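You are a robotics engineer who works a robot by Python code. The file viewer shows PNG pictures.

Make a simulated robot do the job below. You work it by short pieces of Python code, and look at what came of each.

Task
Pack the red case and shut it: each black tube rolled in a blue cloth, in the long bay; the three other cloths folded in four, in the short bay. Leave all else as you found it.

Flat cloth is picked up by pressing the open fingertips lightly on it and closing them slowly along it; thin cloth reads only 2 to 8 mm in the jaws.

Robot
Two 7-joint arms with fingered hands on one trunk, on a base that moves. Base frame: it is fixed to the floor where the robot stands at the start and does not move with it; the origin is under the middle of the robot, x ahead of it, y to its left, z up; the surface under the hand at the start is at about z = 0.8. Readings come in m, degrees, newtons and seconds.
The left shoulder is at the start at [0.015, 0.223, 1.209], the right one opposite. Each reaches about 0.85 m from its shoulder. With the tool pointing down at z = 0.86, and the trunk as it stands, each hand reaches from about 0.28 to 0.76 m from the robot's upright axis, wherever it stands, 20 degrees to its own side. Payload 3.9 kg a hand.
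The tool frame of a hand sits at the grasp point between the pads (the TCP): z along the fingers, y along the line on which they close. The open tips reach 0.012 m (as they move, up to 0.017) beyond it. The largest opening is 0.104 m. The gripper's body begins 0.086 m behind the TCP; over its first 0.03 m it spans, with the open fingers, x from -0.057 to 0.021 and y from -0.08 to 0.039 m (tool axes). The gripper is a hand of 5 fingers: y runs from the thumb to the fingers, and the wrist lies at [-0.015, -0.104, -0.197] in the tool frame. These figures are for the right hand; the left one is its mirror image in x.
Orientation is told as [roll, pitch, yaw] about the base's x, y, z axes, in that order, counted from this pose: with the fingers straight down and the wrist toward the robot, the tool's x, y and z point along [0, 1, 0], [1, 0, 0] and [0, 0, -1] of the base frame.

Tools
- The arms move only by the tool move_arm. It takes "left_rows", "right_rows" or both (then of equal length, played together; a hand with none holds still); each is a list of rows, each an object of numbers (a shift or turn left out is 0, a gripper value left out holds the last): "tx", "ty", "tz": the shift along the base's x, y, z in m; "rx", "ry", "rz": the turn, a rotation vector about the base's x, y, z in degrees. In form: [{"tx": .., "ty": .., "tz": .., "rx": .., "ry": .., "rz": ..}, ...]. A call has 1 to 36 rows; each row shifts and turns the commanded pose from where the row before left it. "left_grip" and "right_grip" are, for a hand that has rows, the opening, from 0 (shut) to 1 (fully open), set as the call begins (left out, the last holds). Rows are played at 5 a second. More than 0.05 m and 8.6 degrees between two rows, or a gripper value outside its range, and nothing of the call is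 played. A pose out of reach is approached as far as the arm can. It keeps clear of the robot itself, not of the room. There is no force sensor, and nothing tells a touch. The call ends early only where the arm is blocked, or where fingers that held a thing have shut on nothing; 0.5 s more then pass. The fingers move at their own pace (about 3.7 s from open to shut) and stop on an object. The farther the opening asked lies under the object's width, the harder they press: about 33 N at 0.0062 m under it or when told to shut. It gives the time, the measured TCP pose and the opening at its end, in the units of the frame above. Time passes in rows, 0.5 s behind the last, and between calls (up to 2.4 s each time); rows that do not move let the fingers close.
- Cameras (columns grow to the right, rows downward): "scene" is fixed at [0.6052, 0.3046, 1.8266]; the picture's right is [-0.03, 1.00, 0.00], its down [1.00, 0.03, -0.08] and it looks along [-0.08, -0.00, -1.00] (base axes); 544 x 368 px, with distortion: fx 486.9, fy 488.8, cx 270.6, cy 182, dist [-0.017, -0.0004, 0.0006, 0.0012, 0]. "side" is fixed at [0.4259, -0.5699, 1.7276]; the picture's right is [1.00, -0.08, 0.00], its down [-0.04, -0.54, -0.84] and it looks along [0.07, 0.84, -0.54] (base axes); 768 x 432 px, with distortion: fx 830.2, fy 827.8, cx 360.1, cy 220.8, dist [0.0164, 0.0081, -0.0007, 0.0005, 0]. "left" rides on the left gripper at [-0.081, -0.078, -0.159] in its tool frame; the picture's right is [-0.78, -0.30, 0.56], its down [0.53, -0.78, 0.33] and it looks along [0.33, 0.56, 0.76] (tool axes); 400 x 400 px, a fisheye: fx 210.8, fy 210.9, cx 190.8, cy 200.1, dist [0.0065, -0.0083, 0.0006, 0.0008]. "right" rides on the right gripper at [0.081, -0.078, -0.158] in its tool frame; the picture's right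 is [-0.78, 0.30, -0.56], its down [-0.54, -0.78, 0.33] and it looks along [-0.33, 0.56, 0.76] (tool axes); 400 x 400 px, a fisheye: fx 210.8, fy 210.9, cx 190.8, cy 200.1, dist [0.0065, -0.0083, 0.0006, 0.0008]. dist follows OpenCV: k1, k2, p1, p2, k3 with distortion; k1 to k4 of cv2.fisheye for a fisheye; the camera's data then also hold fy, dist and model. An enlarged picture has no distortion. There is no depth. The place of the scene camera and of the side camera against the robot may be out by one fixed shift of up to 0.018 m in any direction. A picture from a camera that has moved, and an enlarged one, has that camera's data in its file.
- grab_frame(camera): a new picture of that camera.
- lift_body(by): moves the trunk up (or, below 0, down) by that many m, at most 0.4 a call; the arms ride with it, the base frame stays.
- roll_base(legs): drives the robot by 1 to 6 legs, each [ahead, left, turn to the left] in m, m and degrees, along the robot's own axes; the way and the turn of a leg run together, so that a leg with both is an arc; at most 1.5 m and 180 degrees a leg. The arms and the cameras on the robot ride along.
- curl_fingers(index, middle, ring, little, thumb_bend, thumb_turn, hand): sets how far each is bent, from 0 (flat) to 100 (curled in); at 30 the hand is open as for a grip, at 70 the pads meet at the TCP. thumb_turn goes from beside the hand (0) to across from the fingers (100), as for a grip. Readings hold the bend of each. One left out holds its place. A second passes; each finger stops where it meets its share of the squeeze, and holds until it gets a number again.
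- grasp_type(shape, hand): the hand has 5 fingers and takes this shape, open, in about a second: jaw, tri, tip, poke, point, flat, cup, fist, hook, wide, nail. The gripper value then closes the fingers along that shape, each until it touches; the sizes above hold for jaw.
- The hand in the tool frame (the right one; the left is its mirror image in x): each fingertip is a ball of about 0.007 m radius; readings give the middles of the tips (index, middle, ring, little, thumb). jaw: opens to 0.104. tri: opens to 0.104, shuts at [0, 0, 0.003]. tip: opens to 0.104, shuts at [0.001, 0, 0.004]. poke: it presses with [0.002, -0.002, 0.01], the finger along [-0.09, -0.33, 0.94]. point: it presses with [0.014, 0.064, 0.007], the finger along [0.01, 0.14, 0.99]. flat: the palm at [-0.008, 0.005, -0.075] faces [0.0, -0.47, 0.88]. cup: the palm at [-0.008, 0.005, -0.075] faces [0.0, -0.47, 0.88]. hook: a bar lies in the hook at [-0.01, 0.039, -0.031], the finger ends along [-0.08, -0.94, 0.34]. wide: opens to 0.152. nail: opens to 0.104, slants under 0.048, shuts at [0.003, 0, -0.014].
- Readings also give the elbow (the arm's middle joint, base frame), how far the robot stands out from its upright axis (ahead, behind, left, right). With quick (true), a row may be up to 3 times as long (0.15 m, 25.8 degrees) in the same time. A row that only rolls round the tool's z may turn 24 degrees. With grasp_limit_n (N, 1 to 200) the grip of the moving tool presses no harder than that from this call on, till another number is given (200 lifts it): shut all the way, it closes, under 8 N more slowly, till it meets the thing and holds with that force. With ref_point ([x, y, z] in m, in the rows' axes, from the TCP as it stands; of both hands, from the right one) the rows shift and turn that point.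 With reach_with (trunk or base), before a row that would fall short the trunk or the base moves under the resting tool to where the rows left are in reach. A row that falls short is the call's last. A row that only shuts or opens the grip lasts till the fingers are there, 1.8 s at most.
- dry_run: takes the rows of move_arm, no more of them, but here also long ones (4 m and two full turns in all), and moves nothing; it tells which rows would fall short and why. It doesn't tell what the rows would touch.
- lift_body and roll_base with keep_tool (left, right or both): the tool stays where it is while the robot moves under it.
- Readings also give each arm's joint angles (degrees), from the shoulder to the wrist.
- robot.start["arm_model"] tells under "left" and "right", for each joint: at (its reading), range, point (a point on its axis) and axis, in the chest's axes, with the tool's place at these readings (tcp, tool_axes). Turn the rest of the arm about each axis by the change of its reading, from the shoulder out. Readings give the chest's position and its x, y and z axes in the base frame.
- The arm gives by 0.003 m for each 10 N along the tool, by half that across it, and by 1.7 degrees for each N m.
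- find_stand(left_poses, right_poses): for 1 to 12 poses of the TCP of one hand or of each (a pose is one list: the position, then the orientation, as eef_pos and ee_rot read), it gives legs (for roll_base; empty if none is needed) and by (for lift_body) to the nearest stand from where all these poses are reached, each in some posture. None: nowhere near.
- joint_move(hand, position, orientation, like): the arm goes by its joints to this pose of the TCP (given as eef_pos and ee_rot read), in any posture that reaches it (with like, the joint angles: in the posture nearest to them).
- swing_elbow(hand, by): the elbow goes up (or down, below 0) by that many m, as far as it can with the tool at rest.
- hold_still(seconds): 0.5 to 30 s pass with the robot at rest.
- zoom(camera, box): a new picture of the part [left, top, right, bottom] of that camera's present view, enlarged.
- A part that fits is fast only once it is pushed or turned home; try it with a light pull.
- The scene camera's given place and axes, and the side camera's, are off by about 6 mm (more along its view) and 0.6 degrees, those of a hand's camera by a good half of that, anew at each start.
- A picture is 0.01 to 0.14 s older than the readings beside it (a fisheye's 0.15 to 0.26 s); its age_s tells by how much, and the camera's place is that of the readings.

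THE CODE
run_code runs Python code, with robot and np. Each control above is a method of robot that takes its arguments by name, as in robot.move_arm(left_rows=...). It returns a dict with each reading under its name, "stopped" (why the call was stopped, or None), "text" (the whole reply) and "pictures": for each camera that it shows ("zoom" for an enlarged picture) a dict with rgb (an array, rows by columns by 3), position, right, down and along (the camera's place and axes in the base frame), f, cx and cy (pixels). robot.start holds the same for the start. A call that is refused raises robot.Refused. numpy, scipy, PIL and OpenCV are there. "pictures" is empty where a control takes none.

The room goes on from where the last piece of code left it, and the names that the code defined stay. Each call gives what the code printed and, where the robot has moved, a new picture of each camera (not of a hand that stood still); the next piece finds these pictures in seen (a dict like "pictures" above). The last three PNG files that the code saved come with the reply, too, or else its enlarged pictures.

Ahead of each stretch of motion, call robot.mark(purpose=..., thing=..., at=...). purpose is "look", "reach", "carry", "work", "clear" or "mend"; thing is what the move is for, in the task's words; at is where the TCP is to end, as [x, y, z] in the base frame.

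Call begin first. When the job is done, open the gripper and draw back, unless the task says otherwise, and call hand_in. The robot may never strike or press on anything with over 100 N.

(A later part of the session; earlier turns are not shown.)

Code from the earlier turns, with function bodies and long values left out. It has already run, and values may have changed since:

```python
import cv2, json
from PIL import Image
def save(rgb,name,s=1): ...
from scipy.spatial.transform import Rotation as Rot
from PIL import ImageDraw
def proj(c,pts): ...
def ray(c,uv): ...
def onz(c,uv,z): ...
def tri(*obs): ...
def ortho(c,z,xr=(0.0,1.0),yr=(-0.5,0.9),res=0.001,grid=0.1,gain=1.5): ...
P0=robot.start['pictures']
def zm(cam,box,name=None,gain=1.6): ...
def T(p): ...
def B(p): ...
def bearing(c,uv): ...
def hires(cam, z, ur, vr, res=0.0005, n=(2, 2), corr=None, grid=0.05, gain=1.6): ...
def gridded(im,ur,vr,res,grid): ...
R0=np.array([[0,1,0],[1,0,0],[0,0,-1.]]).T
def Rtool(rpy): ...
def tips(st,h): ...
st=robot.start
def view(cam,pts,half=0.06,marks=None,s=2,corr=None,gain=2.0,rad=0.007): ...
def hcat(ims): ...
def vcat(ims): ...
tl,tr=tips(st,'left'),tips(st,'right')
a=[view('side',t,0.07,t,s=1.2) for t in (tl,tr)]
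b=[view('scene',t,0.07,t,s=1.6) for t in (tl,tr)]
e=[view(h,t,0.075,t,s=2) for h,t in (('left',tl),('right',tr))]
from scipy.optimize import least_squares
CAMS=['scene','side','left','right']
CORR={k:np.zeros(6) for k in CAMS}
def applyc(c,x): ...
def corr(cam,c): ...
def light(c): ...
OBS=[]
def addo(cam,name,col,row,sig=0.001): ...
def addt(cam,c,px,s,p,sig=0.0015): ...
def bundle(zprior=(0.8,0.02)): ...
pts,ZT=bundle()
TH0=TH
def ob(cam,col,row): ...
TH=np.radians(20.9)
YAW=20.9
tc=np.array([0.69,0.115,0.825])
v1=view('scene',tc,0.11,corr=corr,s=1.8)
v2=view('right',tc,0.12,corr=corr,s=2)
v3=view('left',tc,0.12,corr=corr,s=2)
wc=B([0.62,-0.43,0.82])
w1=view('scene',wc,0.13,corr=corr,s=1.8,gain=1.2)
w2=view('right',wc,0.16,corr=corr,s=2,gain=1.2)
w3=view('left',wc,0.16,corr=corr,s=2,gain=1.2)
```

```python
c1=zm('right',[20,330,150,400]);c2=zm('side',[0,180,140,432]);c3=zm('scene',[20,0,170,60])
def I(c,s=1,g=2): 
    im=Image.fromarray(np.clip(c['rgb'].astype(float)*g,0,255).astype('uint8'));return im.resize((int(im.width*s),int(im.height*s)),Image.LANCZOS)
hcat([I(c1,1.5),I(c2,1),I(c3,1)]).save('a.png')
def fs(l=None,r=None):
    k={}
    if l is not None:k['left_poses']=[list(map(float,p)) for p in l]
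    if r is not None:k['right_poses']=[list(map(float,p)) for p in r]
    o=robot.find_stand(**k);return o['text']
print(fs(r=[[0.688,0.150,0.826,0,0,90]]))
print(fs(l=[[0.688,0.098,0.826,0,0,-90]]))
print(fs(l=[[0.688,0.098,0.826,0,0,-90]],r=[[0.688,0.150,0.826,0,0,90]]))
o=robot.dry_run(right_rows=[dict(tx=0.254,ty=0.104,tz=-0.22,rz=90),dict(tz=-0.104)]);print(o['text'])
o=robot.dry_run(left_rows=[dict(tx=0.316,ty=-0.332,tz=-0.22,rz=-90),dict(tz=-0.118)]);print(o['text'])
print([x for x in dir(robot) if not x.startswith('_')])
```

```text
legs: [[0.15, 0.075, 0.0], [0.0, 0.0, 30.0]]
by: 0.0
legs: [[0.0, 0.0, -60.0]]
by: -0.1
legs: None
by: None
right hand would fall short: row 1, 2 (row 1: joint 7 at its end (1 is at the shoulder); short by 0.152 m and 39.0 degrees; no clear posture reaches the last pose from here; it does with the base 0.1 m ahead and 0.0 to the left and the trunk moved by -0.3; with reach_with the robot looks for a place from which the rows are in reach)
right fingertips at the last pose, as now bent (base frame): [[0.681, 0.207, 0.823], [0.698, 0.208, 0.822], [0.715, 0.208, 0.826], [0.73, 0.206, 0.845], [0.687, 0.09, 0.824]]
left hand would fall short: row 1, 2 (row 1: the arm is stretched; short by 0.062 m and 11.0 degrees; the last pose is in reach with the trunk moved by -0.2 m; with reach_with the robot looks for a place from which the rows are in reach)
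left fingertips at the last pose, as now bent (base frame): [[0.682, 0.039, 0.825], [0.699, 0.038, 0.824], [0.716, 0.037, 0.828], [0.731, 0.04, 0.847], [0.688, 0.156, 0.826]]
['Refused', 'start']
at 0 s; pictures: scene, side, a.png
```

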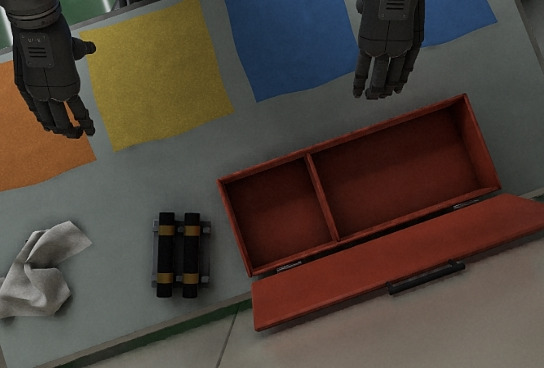

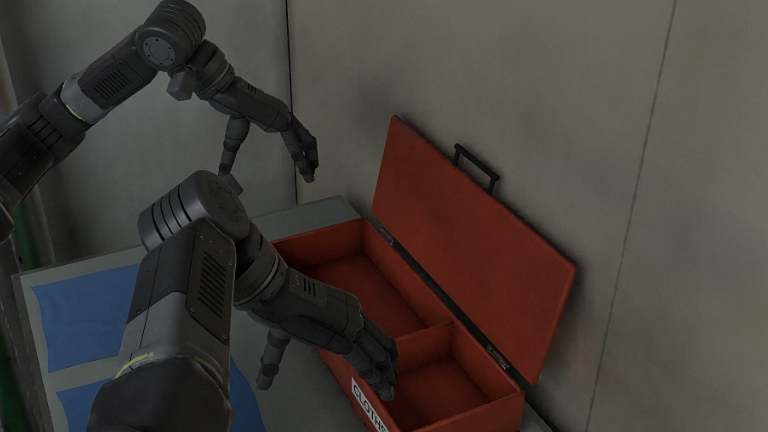

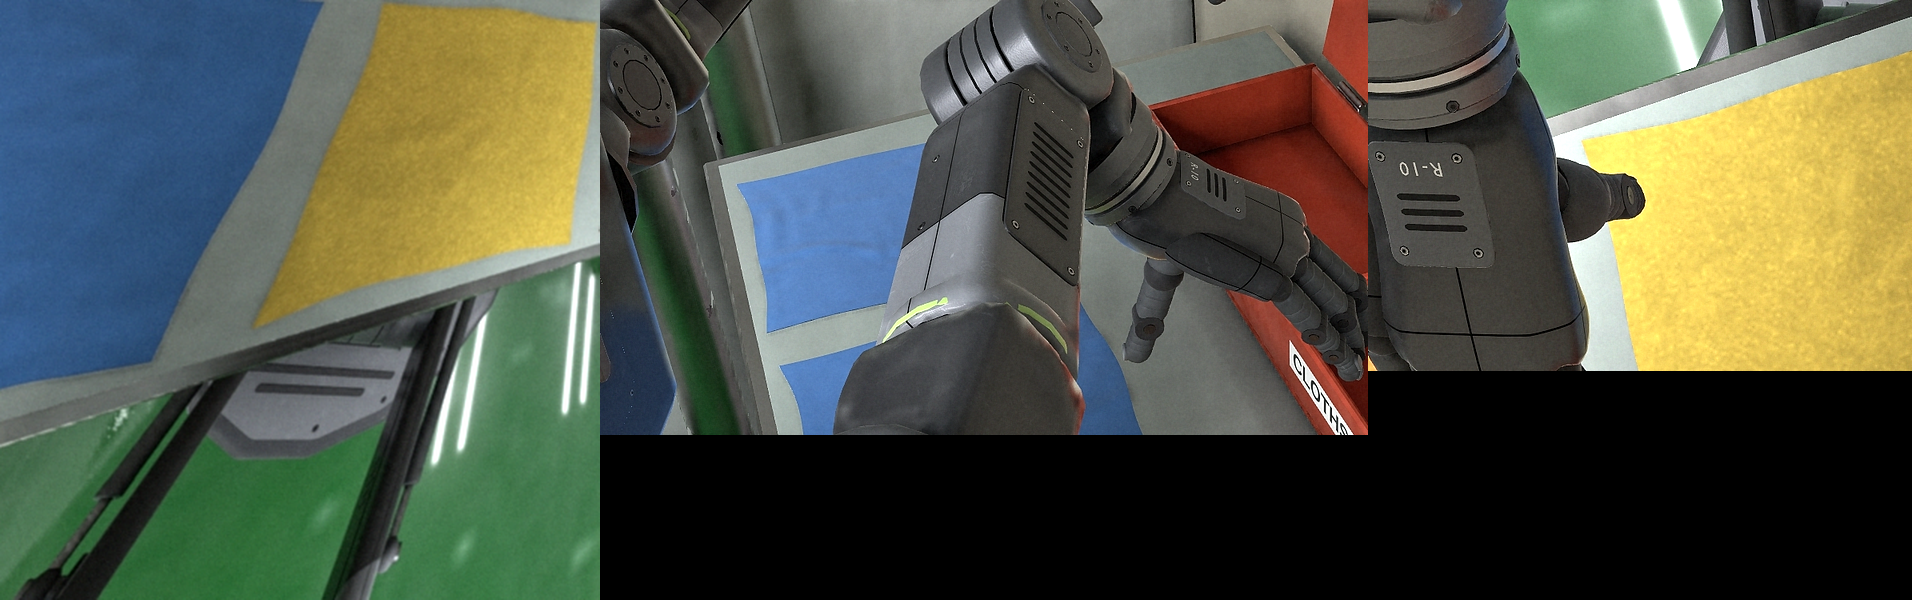

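```python
AM=robot.start['arm_model']
def rotm(a,t):
    K=np.array([[0,-a[2],a[1]],[a[2],0,-a[0]],[-a[1],a[0],0]]);return np.eye(3)+np.sin(t)*K+(1-np.cos(t))*K@K
MOD={}
for h in AM:
    m=AM[h];ax=np.array(m['axis']);ax/=np.linalg.norm(ax,axis=1,keepdims=True)
    MOD[h]=(np.radians(m['at']),np.array(m['point']),ax,np.array(m['tcp']),np.array(m['tool_axes']).T,np.radians(m['range']))
def fk(h,q):
    at,pt,ax,tcp,Rt,rg=MOD[h];R=np.eye(3);t=np.zeros(3);Ps=[];As=[]
    for i in range(7):
        Ps.append(R@pt[i]+t);As.append(R@ax[i])
        Ri=rotm(ax[i],q[i]-at[i]);t=t+R@(pt[i]-Ri@pt[i]);R=R@Ri
    return R@tcp+t,R@Rt,np.array(Ps),np.array(As)
def ik(h,p,R,q0,it=60,margin=4):
    rg=MOD[h][5];q=np.array(q0,float);lo=rg[:,0]+np.radians(margin);hi=rg[:,1]-np.radians(margin)
    for k in range(it):
        pp,RR,Ps,As=fk(h,q);e=np.concatenate([p-pp,0.25*Rot.from_matrix(R@RR.T).as_rotvec()])
        if np.linalg.norm(e)<3e-4: break
        J=np.concatenate([np.cross(As,pp-Ps),0.25*As],1).T
        w=np.ones(7)
        for _ in range(2):
            Jw=J*w;dq=w*(Jw.T@np.linalg.solve(Jw@Jw.T+2e-4*np.eye(6),e))
            bad=((q<=lo+1e-6)&(dq<0))|((q>=hi-1e-6)&(dq>0))
            if not bad.any():break
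            w[bad]=0
        q=np.clip(q+dq*min(1,0.3/(np.abs(dq).max()+1e-9)),lo,hi)
    return q,np.linalg.norm(e)
rng=np.random.default_rng(0)
def iks(h,p,R,n=12):
    rg=MOD[h][5];out=[]
    for i in range(n):
        q0=MOD[h][0] if i==0 else rng.uniform(rg[:,0]*.7,rg[:,1]*.7)
        q,e=ik(h,p,R,q0)
        if e<1e-3: out.append(q)
    return out
def chest_guess(ub,vb,hd=0,dz=0,dx=0,bow=0):
    Rz=Rot.from_euler('z',YAW+hd,degrees=True).as_matrix();return B([ub,vb,1.209+dz])+Rz@np.array([-0.0223+dx,0,0]),Rz@Rot.from_euler('y',1.07+bow,degrees=True).as_matrix()
def RT(roll=0,pitch=0,yaw=0): return Rtool([roll,pitch,yaw+YAW])
def test(h,pT,R,ch,n=12):
    c,Rc=ch;S=iks(h,Rc.T@(B(pT)-c),Rc.T@R,n)
    return [(np.degrees(q).round().astype(int).tolist(),T(c+Rc@fk(h,q)[2][3]).round(2).tolist()) for q in S]
for dz in (0,-0.1,-0.2):
  for ub in (0,0.03):
    print(dz,ub,'R',test('right',[0.696,-0.105,0.826],RT(0,0,70),chest_guess(ub,0,0,dz),6)[:2])
for ub in (-0.1,-0.2,-0.3):
    print(ub,'near corner',test('right',[0.2,0.15,0.812],RT(0,0,30),chest_guess(ub,0.25),6)[:3])
    print(ub,'flat start',test('right',[0.2,0.25,0.82],RT(0,-28,0),chest_guess(ub,0.35),6)[:3])
for z in (0.83,):
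  for yaw in (70,60,45):
    print(yaw,fs(r=[list(B([0.696,-0.105,z]))+[0,0,yaw+YAW]]))
for tilt in (10,15,20,25):
    e=Rot.from_matrix(Rot.from_euler('y',-tilt,degrees=True).as_matrix()@Rtool([0,0,90.7])@R0.T).as_euler('xyz',degrees=True)
    print(tilt,e,fs(r=[[0.688,0.150,0.826]+list(e)]))
```

```text
0 0 R []
0 0.03 R []
-0.1 0 R []
-0.1 0.03 R []
-0.2 0 R []
-0.2 0.03 R [([99, -8, 134, 20, 83, 77, 98], [0.37, -0.19, 1.04]), ([83, 0, -12, 20, -135, 85, 116], [0.37, -0.22, 0.98])]
-0.1 near corner [([29, 48, -70, 133, 13, -69, 50], [0.03, -0.21, 1.0]), ([-11, 14, -22, 133, 10, -80, -1], [-0.13, -0.05, 0.89]), ([-16, -2, -12, 133, 6, -82, -20], [-0.16, 0.04, 0.89])]
-0.1 flat start [([-44, -19, -14, 130, -19, -23, -5], [-0.29, 0.24, 0.98]), ([-44, -19, -14, 130, -19, -23, -5], [-0.29, 0.24, 0.98]), ([-33, 8, -30, 130, -50, -42, 44], [-0.25, 0.09, 0.93])]
-0.2 near corner [([80, 41, -118, 117, -156, 48, -102], [0.07, -0.18, 1.15]), ([86, 39, -125, 117, -158, 45, -96], [0.08, -0.17, 1.17]), ([77, 43, -114, 117, 25, -49, 74], [0.06, -0.18, 1.14])]
-0.2 flat start [([12, 33, -60, 121, -35, -71, 73], [-0.12, -0.04, 0.93]), ([45, 38, -97, 121, -26, -86, 98], [0.0, -0.06, 1.01])]
-0.3 near corner [([82, 35, -114, 96, -139, 36, -119], [-0.01, -0.15, 1.16]), ([18, -14, 3, 96, 5, -81, -32], [-0.17, 0.1, 0.91]), ([20, 1, -12, 96, 15, -79, -16], [-0.16, 0.02, 0.9])]
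-0.3 flat start [([-1, -6, -15, 106, -24, -43, 19], [-0.27, 0.16, 0.88]), ([37, 33, -75, 106, 159, 68, -96], [-0.11, -0.04, 0.98])]
70 legs: [[0.15, 0.075, 0.0], [0.0, 0.0, 30.0]]
by: 0.0
60 legs: [[0.15, 0.0, 0.0], [0.0, 0.0, 30.0]]
by: 0.0
45 legs: [[0.15, 0.075, 0.0], [0.0, 0.0, 15.0]]
by: 0.0
10 [-9.9993  0.1216 90.6894] legs: [[0.075, 0.0, 0.0], [0.0, 0.0, 30.0]]
by: -0.1
15 [-14.9989   0.1812  90.6762] legs: [[0.15, 0.075, 0.0], [0.0, 0.0, 15.0]]
by: 0.0
20 [-19.9986   0.2394  90.6578] legs: [[0.15, 0.075, 0.0], [0.0, 0.0, 15.0]]
by: 0.0
25 [-24.9984   0.2958  90.6344] legs: [[0.15, 0.075, 0.0], [0.0, 0.0, 15.0]]
by: 0.0
at 0 s; pictures: scene, side
```

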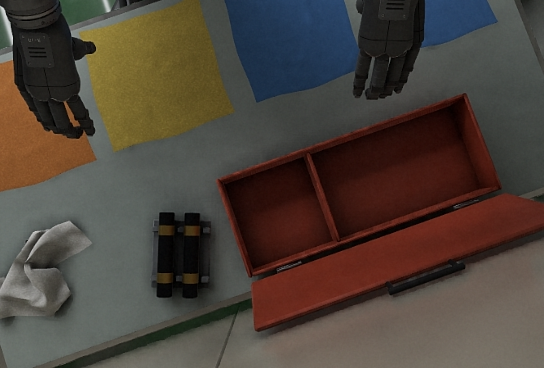

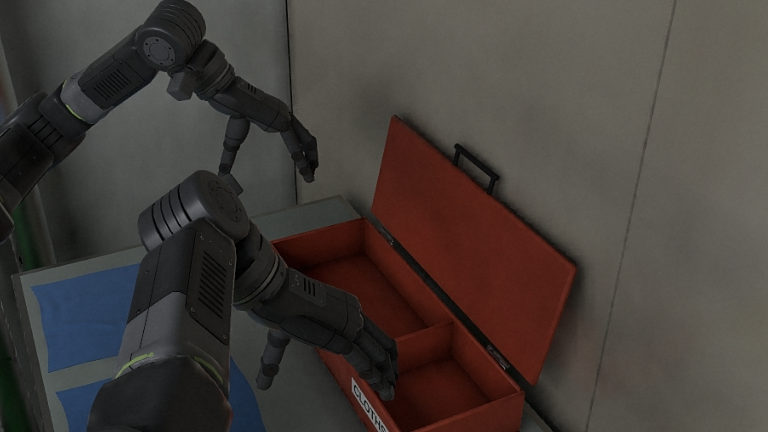

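```python
ims=[]
for cam,box in (('right',[0,330,200,400]),('right',[60,370,160,400]),('left',[200,330,400,400]),('left',[260,370,360,400])):
    try:
        c=zm(cam,box);print(c['f'],c['cx'],c['cy']);ims.append(I(c,1.2))
    except Exception as ex: print(ex)
hcat(ims).save('a.png')
cur=robot.start
for x in (0.60,0.63,0.66,0.69,0.72,0.75,0.78):
    o=robot.dry_run(left_rows=[dict(tx=x-0.3721,ty=0.12-0.4305,tz=0.826-1.1646,rz=-90)]);print(x,o['text'].split('\n')[0])
```

```text
181.1 388.2 11.4
204.7 438.8 -39.2
191.0 -9.8 -9.8
235.6 -105.5 -105.5
0.6 every row is in reach
0.63 left hand would fall short: row 1 (row 1: the arm is stretched; short by 0.026 m and 4.0 degrees; the last pose is in reach with the trunk moved by -0.15 m; with reach_with the robot looks for a place from which the rows are in reach)
0.66 left hand would fall short: row 1 (row 1: the arm is stretched; short by 0.056 m and 9.0 degrees; the last pose is in reach with the trunk moved by -0.25 m; with reach_with the robot looks for a place from which the rows are in reach)
0.69 left hand would fall short: row 1 (row 1: the arm is stretched; short by 0.086 m and 14.0 degrees; the last pose is in reach with the trunk moved by -0.2 m; with reach_with the robot looks for a place from which the rows are in reach)
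0.72 left hand would fall short: row 1 (row 1: the arm is stretched; short by 0.114 m and 18.0 degrees; the last pose is in reach with the trunk moved by -0.3 m; with reach_with the robot looks for a place from which the rows are in reach)
0.75 left hand would fall short: row 1 (row 1: the arm is stretched; short by 0.143 m and 22.0 degrees; no clear posture reaches the last pose from here; it does with the base 0.1 m ahead and 0.0 to the left and the trunk moved by -0.3; with reach_with the robot looks for a place from which the rows are in reach)
0.78 left hand would fall short: row 1 (row 1: the arm is stretched; short by 0.172 m and 25.0 degrees; no clear posture reaches the last pose from here; it does with the base 0.1 m ahead and 0.0 to the left and the trunk moved by -0.3; with reach_with the robot looks for a place from which the rows are in reach)
at 0 s; pictures: scene, side, a.png
```

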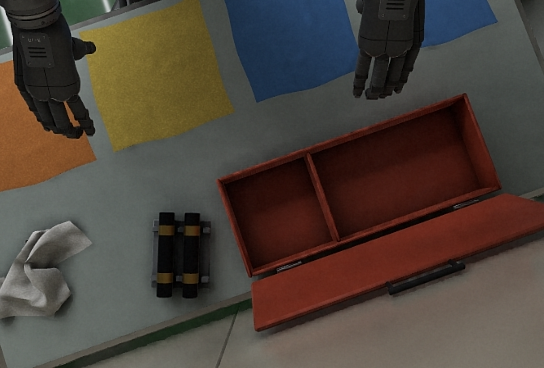

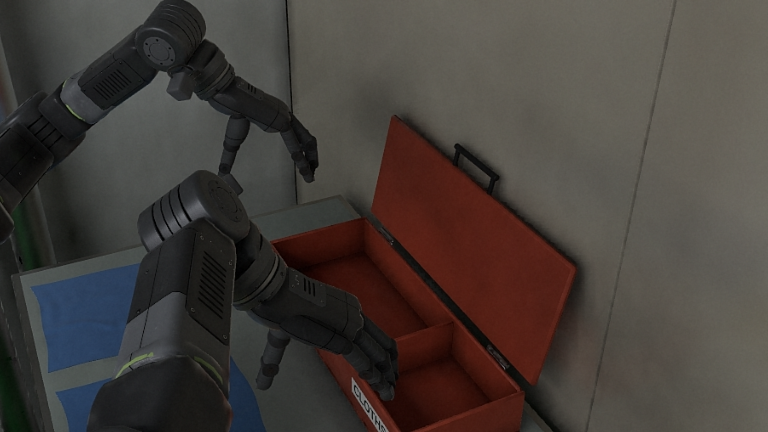

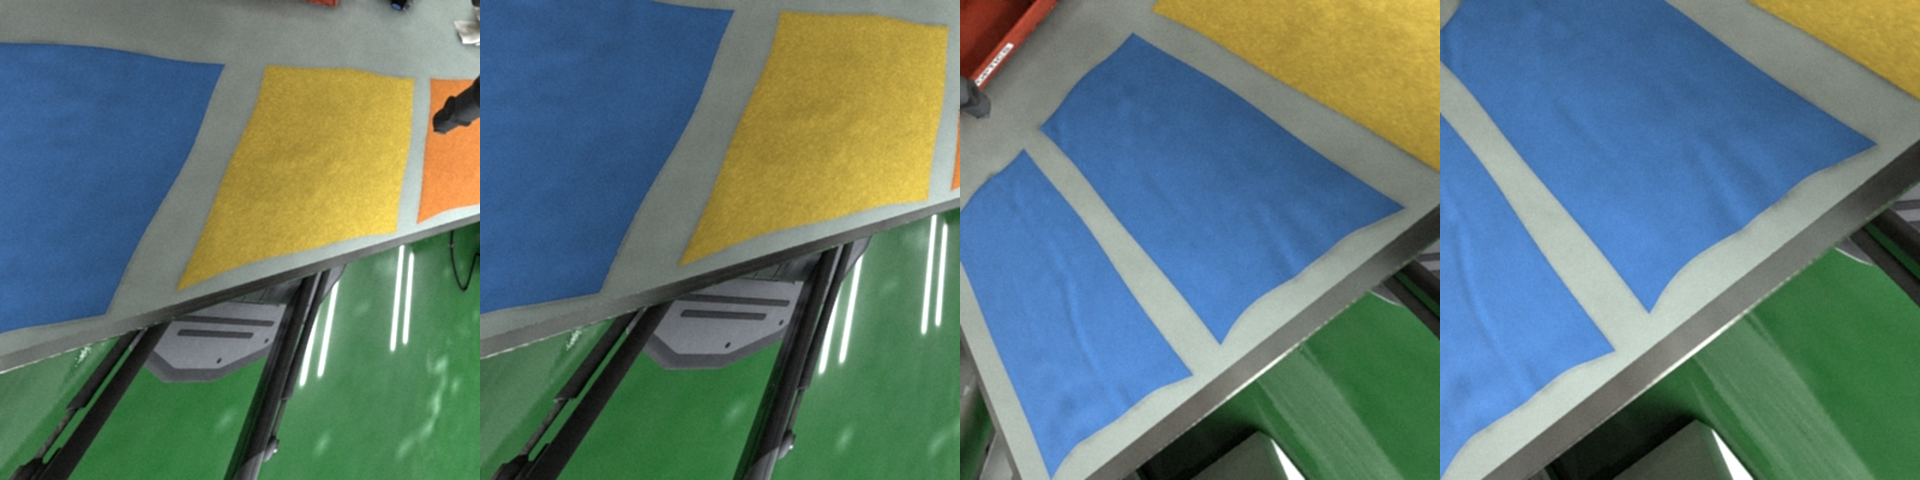

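```python
cL=corr('left',zm('left',[200,330,400,400]));cL2=corr('left',zm('left',[120,370,300,400]));cR=corr('right',zm('right',[60,370,160,400]));cR2=corr('right',zm('right',[130,370,260,400]))
def omap(c,z,ur,vr,res,grid=0.1,gain=2):
    us=np.arange(ur[1],ur[0],-res);vs=np.arange(vr[1],vr[0],-res)
    U,V=np.meshgrid(us,vs,indexing='ij');W=B(np.stack([U,V,np.full(U.shape,z)],-1)).reshape(-1,3)
    q=proj(c,W).astype('float32')
    out=cv2.remap(np.asarray(c['rgb']).astype('uint8'),q[:,0].reshape(U.shape),q[:,1].reshape(U.shape),cv2.INTER_CUBIC)
    return gridded(Image.fromarray(np.clip(out.astype(float)*gain,0,255).astype('uint8')),ur,vr,res,grid)
hcat([I(cL,1.6),I(cL2,1.6),I(cR2,1.6)]).save('a.png')
vcat([hcat([omap(c,0,(-1.0,0.4),(-1.3,1.4),0.003,0.2) for c in cs]) for cs in ((cL,cL2),(cR,cR2))]).save('b.png')
```

```text
at 0 s; pictures: a.png, b.png
```

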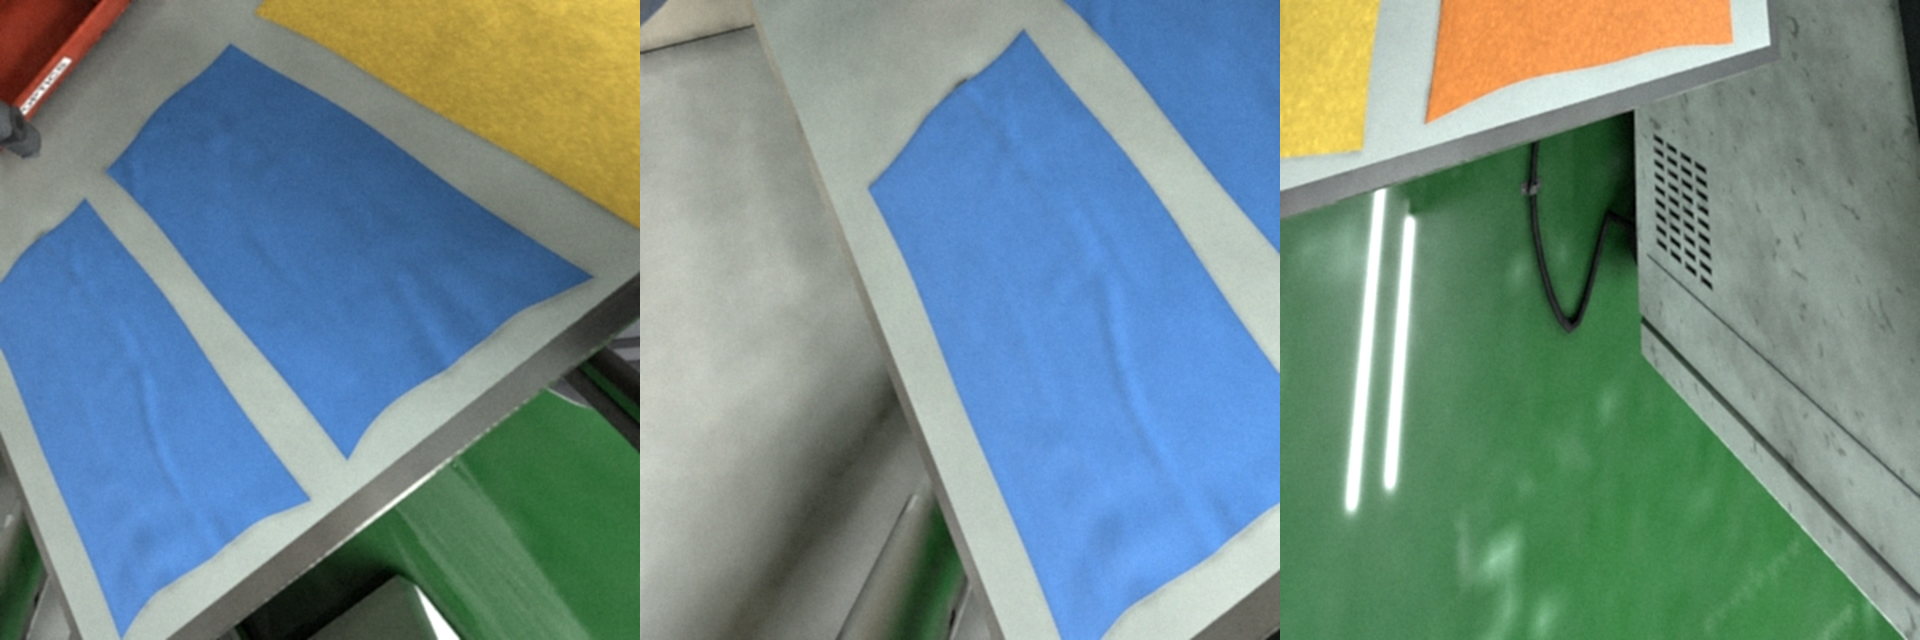

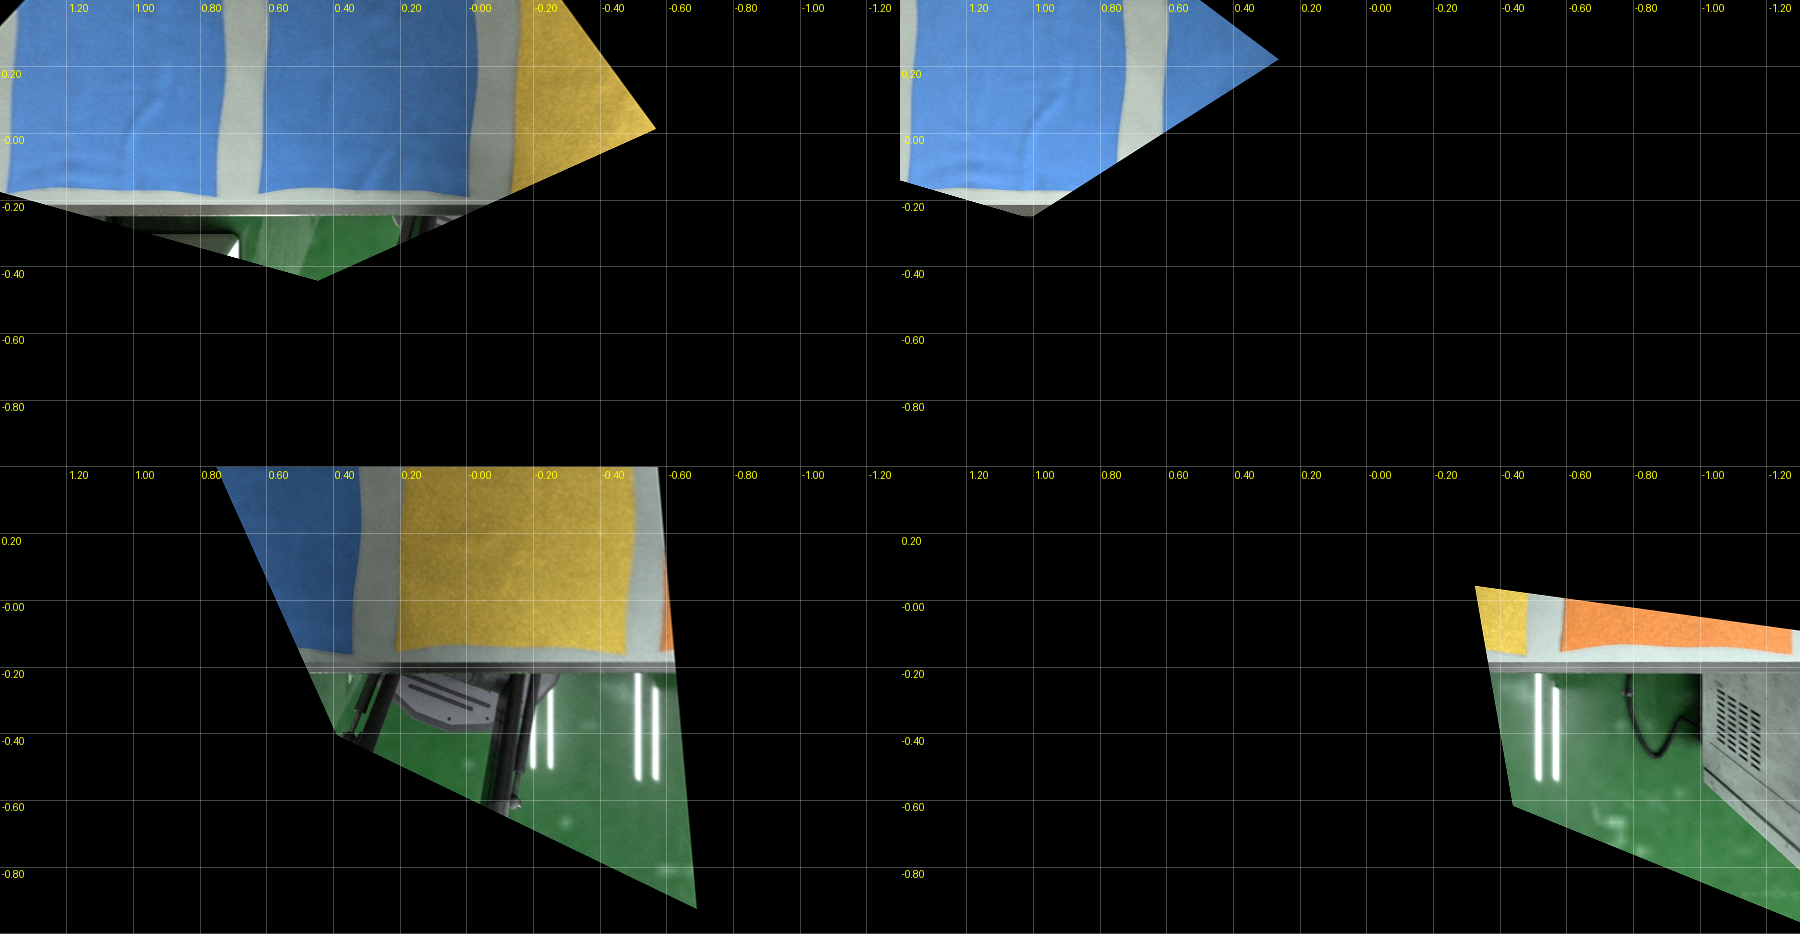

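```python
ST=robot.start
CMD={h:[np.array(ST[h+'_eef_pos']),Rtool(ST[h+'_ee_rot'])] for h in ('left','right')}
def sync(h=None):
    for k in ([h] if h else ['left','right']): CMD[k]=[np.array(ST[k+'_eef_pos']),Rtool(ST[k+'_ee_rot'])]
def eulT(R): return Rot.from_matrix(Rot.from_euler('z',-YAW,degrees=True).as_matrix()@R@R0.T).as_euler('xyz',degrees=True)
def upd(o,show=True):
    global ST
    ST={**ST,**{k:v for k,v in o.items() if k!='pictures'}}
    if show: rep()
    return o
def rep(hs=('left','right')):
    b=ST['robot x, y, heading'];print('t',ST['time'],'stopped',ST['stopped'],'| baseT',T(np.array(b[:2])),round(b[2]-YAW,1),'chest z',ST['chest position'][2])
    for h in hs:
        print(' ',h,'T',T(np.array(ST[h+'_eef_pos'])),eulT(Rtool(ST[h+'_ee_rot'])).round(1),'gap',ST.get(h+'_finger_gap'),'q',ST[h+'_joint angles'],'elbowT',T(np.array(ST[h+'_elbow'])).round(2))
def mark(p,thing,atT): robot.mark(purpose=p,thing=thing,at=[round(float(x),3) for x in B(atT)])
mark('reach','black tube',[0.696,-0.105,0.826])
o=upd(robot.roll_base(legs=[[0,0,42]]));sync();print(o['text'])
```

```text
t 2.5 stopped None | baseT [ 0.0008 -0.0017] 22.2 chest z 1.209
  left T [0.181  0.5396 1.1647] [-0.2  0.1 22.3] gap 0.1037 q [24.3, 83.0, 13.3, 115.9, 83.7, -92.5, 24.2] elbowT [-0.16  0.53  1.18]
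  right T [0.3841 0.2072 1.1496] [-0.1  0.1 22.3] gap 0.1037 q [114.4, 12.4, -89.5, 102.6, -103.4, 90.6, -89.9] elbowT [ 0.39 -0.14  1.34]
time: 2.5
left_eef_pos: [-0.0234, 0.5687, 1.1647]
left_ee_rot: [-0.2, 0.1, 43.2]
left_finger_gap: 0.1037
left_shape: jaw
left_bend: [30.0, 30.0, 30.0, 30.0, 30.0, 97.0]
left_fingertips: [[-0.0063, 0.0583, 0.0022], [0.011, 0.059, 0.0043], [0.0277, 0.0598, 0.0003], [0.0428, 0.0566, -0.0178], [0.0005, -0.0591, 0.0019]]
left_joint angles: [24.3, 83.0, 13.3, 115.9, 83.7, -92.5, 24.2]
left_elbow: [-0.341, 0.432, 1.184]
right_eef_pos: [0.2849, 0.3306, 1.1496]
right_ee_rot: [-0.1, 0.1, 43.2]
right_finger_gap: 0.1037
right_shape: jaw
right_bend: [30.0, 30.0, 30.0, 30.0, 30.0, 97.0]
right_fingertips: [[0.0063, 0.0582, 0.0029], [-0.0112, 0.0583, 0.0038], [-0.0279, 0.0588, 0.0001], [-0.0432, 0.0574, -0.0191], [0.0005, -0.0586, 0.0014]]
right_joint angles: [114.4, 12.4, -89.5, 102.6, -103.4, 90.6, -89.9]
right_elbow: [0.416, 0.014, 1.338]
trunk travel left (down, up): [-0.323, 0.068]
robot x, y, heading: [0.0013, -0.0013, 43.1]
stands out: [0.51, 0.35, 0.62, 0.32]
chest position: [-0.0191, -0.0146, 1.209]
chest axes: [[0.7287, 0.6845, -0.0188], [-0.6847, 0.7288, -0.002], [0.0123, 0.0144, 0.9998]]
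at 2 s; pictures: scene, right, left, side
```

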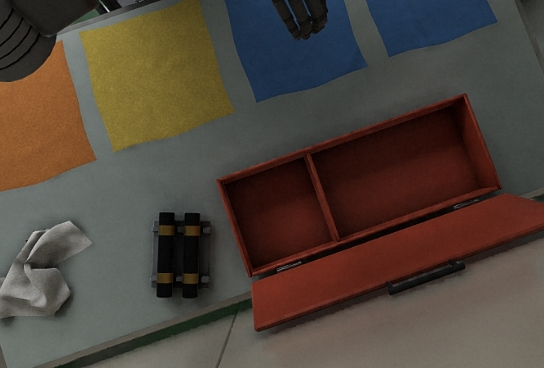

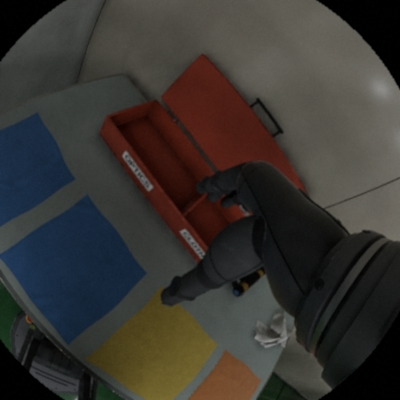

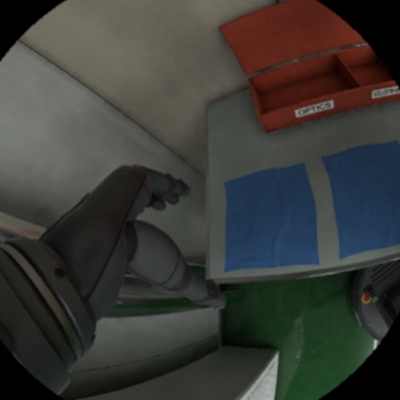

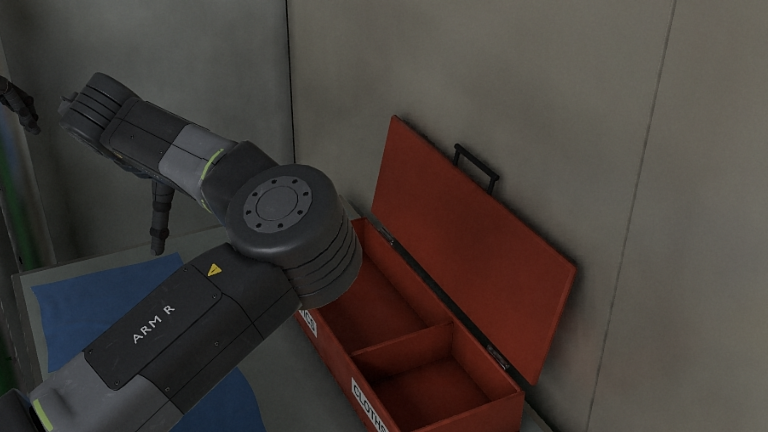

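```python
P1={k:seen[k] for k in seen}
c=corr('left',zm('left',[170,270,400,400]));cb=c
c2=corr('left',zm('left',[220,340,320,400]))
hcat([I(c,2),I(c2,2)]).save('a.png')
hires('left',0.8017,(0.1,0.9),(-0.6,0.8),res=0.001,n=(3,5),grid=0.1,corr=corr).save('b.png')
hires('right',0.8017,(0.1,0.9),(-0.6,0.8),res=0.001,n=(3,5),grid=0.1,corr=corr).save('c.png')
print(T(tri((cL,np.array([402,576])/1.6),(corr('left',P1['left']),[278,350]))[0]),tri((cL,np.array([402,576])/1.6),(corr('left',P1['left']),[278,350]))[1])
```

```text
[-0.2863  0.68    0.0388] [0.0025, 0.0025]
at 2 s; pictures: a.png, b.png, c.png
```

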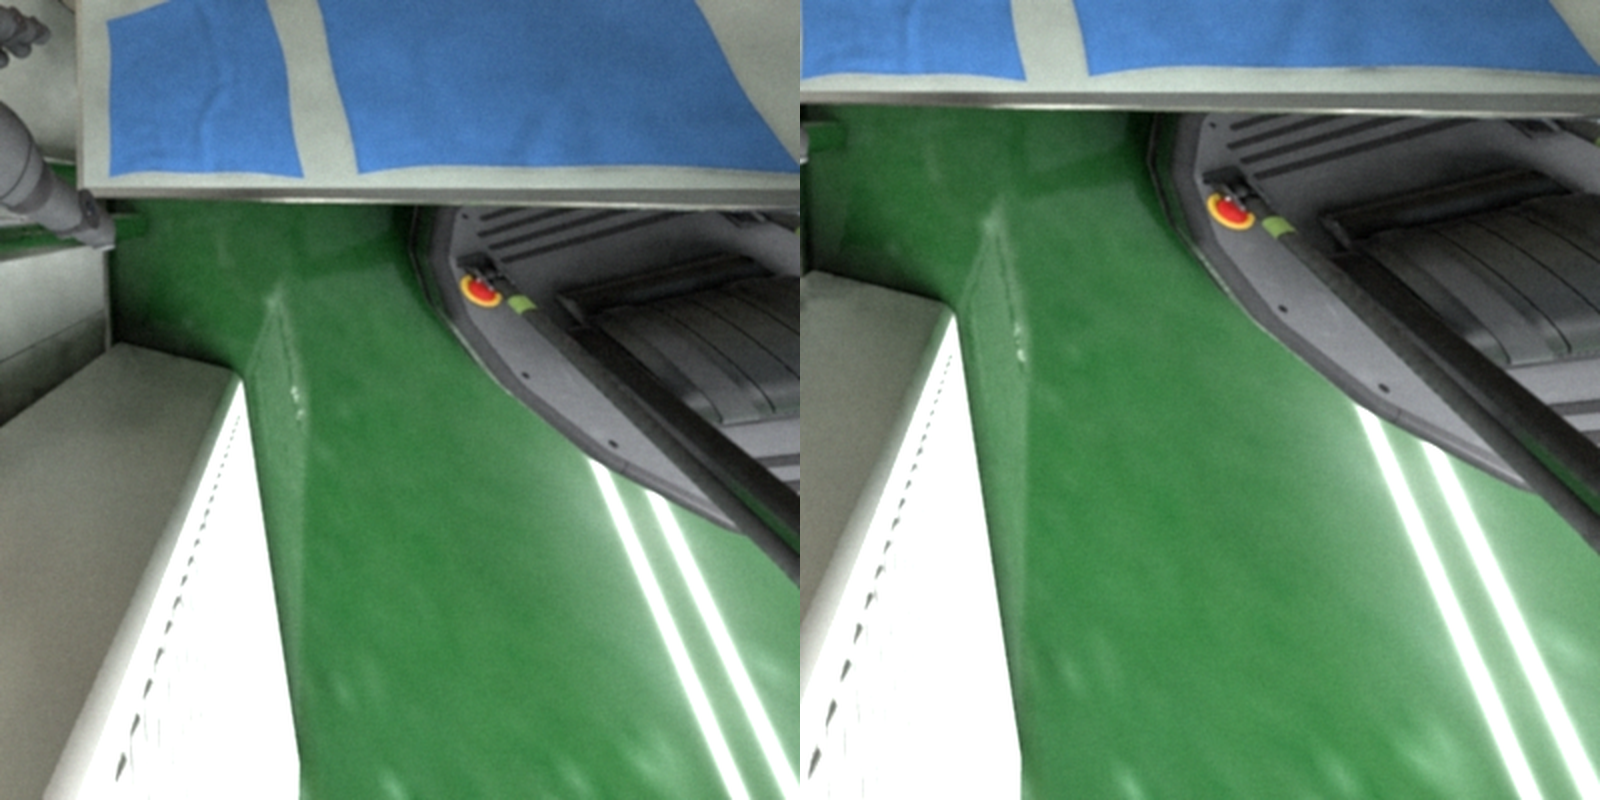

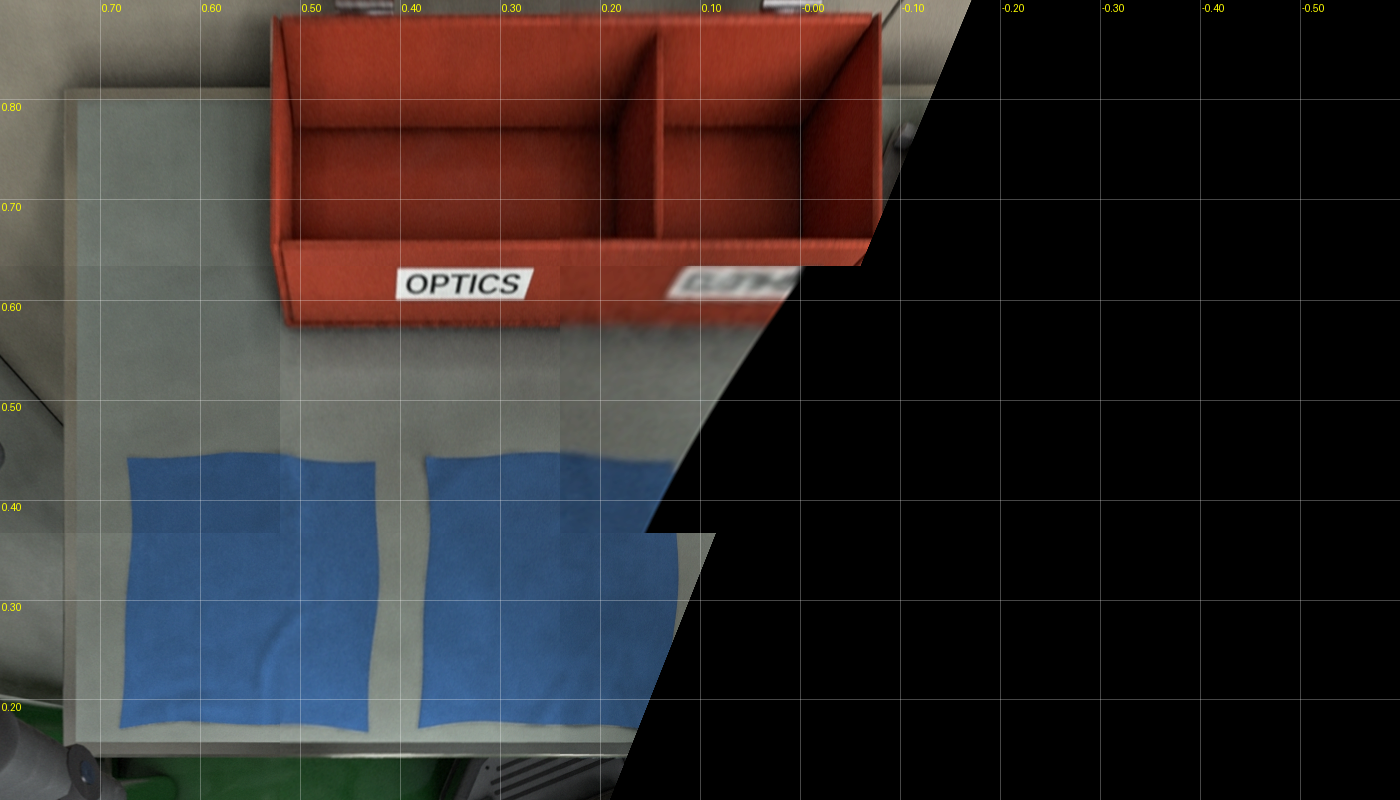

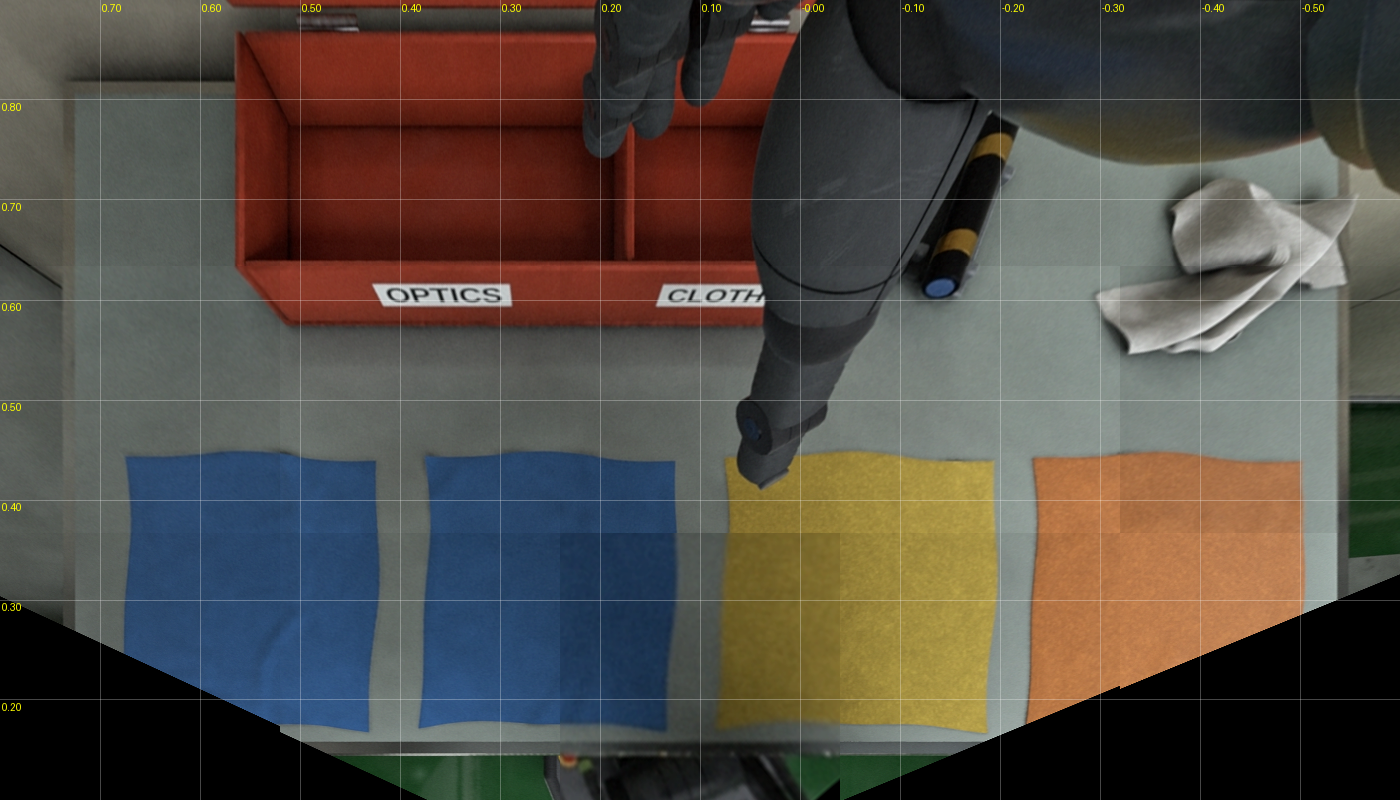

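```python
def addo2(cam,pic,name,col,row,ur=(0.1,0.9),vr=(-0.6,0.8),res=0.001,z=0.8017,sig=0.001):
    w=B([ur[1]-row*res,vr[1]-col*res,z]);c=light(pic);OBS.append((cam,c,proj(corr(cam,c),w)[0],name,sig))
for cam,L in {'left':dict(tb2FL=(127,457),tb2FR=(375,462),tb2NL=(119,728),tb2NR=(368,732),tb1NL=(418,728),tb1FL=(424,455),ttBL=(77,99),cBL=(271,17),cBR=(881,14),cFL=(271,247)),
  'right':dict(tb2FL=(125,456),tb2FR=(376,461),tb2NR=(369,732),tb1NL=(418,728),tb1FL=(425,454),tb1FR=(675,461),tb1NR=(667,732),tyNR=(987,733),tyFR=(994,460),toFL=(1032,457),toFR=(1302,461),w=(1095,294),ttBL=(75,97),cBL=(236,32),cFL=(236,269))}.items():
    for n,(cc,rr) in L.items():
        if n!='toFR': addo2(cam,P1[cam],n,cc,rr,sig=0.002 if n[0]=='c' else 0.001)
pts,ZT=bundle()
for n,p in pts.items(): print(n,T(p))
print(tri(ob('right',880,269),ob('left',880,274),ob('scene',878,296)),tri(ob('right',931,288),ob('left',931,293),ob('scene',928,314)))
from scipy.spatial.transform import Slerp
from scipy.interpolate import PchipInterpolator
def path(h,wps,step=0.035,rstep=7.0,n=None,ease=True):
    """wps: list of (posT, R). smooth path from the commanded pose; returns list of (p,R) in the base frame"""
    p0,Rr=CMD[h];Ps=[p0]+[B(w[0]) for w in wps];Rs=[Rr]+[w[1] for w in wps]
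    L=[0]
    for i in range(1,len(Ps)):
        ang=np.degrees(Rot.from_matrix(Rs[i]@Rs[i-1].T).magnitude())
        L.append(L[-1]+max(np.linalg.norm(Ps[i]-Ps[i-1])/step,ang/rstep,1e-3))
    L=np.array(L);f=PchipInterpolator(L,np.array(Ps)) if len(Ps)>2 else (lambda s:Ps[0]+np.outer(s/L[-1],Ps[1]-Ps[0]))
    sl=Slerp(L,Rot.from_matrix(Rs))
    N=n or max(1,int(np.ceil(L[-1]*(1.15 if ease and L[-1]>2 else 1))))
    t=np.arange(1,N+1)/N
    if ease and N>3: t=t-0.15*np.sin(2*np.pi*t)/(2*np.pi)*1.0
    s=np.clip(t*L[-1],0,L[-1])
    return list(zip(f(s),sl(s).as_matrix()))
def torows(h,poses):
    p,R=CMD[h];rows=[]
    for q,Q in poses:
        d=q-p;r=np.degrees(Rot.from_matrix(Q@R.T).as_rotvec());p,R=q,Q
        rows.append(dict(tx=float(d[0]),ty=float(d[1]),tz=float(d[2]),rx=float(r[0]),ry=float(r[1]),rz=float(r[2])))
    return rows
def pad(l,r):
    if l and r:
        n=max(len(l),len(r));l=l+[l[-1]]*(n-len(l));r=r+[r[-1]]*(n-len(r))
    return l,r
def dry(l=None,r=None):
    l,r=pad(l,r);k={}
    if l:k['left_rows']=torows('left',l)
    if r:k['right_rows']=torows('right',r)
    t=robot.dry_run(**k)['text'];print('DRY',len(l or r),'rows:','\n'.join(x for x in t.split('\n') if 'fingertips' not in x));return 'every row is in reach' in t
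def go(l=None,r=None,lg=None,rg=None,show=True,**kw):
    l,r=pad(l,r);k=dict(kw)
    if l:k['left_rows']=torows('left',l)
    if r:k['right_rows']=torows('right',r)
    if lg is not None:k['left_grip']=float(lg)
    if rg is not None:k['right_grip']=float(rg)
    o=upd(robot.move_arm(**k),False)
    for h,x in (('left',l),('right',r)):
        if x:
            CMD[h]=[np.array(x[-1][0]),np.array(x[-1][1])]
            err=np.array(ST[h+'_eef_pos'])-CMD[h][0];ae=np.degrees(Rot.from_matrix(Rtool(ST[h+'_ee_rot'])@CMD[h][1].T).magnitude())
            if show: print('  ',h,'errT',T(err),'ang',round(ae,1))
            if o['stopped'] or np.linalg.norm(err)>0.02: print('   !!',o['text'][:400]);sync(h)
    if show: rep([h for h,x in (('left',l),('right',r)) if x])
    return o
def hold(h,n): return [(CMD[h][0].copy(),CMD[h][1].copy())]*n
def G(gap): return float(np.clip(gap/0.104,0,1))
t1=T(np.array([0.6877,0.150,0.826]))
Rg=RT(0,0,69.8)
pr=path('right',[([0.60,-0.03,1.02],RT(0,0,60)),(t1+[0,0,0.06],Rg)])
dry(r=pr+[(B(t1+[0,0,0.03]),Rg),(B(t1),Rg)])
```

```text
scene [ 0.0041 -0.0026  0.0053] [ 0.6188 -0.0486 -0.0346]
side [-0.0038 -0.0052  0.0126] [-0.0566  0.2228 -0.1463]
left [-0.0016 -0.0022 -0.004 ] [-0.0938  0.1404 -0.1946]
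right [-0.0018  0.     -0.0044] [0.224  0.3342 0.1931]
table z 0.7999929809557711 0.0023142754013955255 rms 0.372706684734089
cBL [0.7703 0.5131 0.8827]
cBR [ 0.769  -0.0031  0.8834]
cFL [0.5733 0.5136 0.8835]
cFR [ 0.5737 -0.0036  0.885 ]
tb1FL [0.4438 0.3748 0.8021]
tb1FR [0.4369 0.1243 0.8021]
tb1NL [0.1706 0.3815 0.8021]
tb1NR [0.1659 0.1319 0.8018]
tb2FL [0.4424 0.6727 0.8022]
tb2FR [0.4374 0.4237 0.8018]
tb2NL [0.1708 0.681  0.8019]
tb2NR [0.1667 0.4312 0.8019]
toFL [ 0.4416 -0.2349  0.8018]
toNL [ 0.1673 -0.2275  0.802 ]
toNR [ 0.165  -0.4989  0.802 ]
ttBL [0.8043 0.7236 0.7997]
tyFL [0.4406 0.0747 0.802 ]
tyFR [ 0.4378 -0.196   0.8023]
tyNL [0.1687 0.0821 0.802 ]
tyNR [ 0.1647 -0.1884  0.8021]
w [ 0.6044 -0.2965  0.803 ]
(array([0.6018, 0.1487, 0.8234]), [0.0008, 0.0021, 0.0015]) (array([0.6021, 0.0965, 0.8227]), [0.0007, 0.0016, 0.0011])
DRY 20 rows: right hand would fall short: row 11, 12, 13, 14, 15, 16, 17, 18 (row 11: joint 7 at its end (1 is at the shoulder); short by 0.015 m and 2.0 degrees; another posture of the arm reaches the last pose; with reach_with the robot looks for a place from which the rows are in reach)
at 2 s; pictures: scene, side
```

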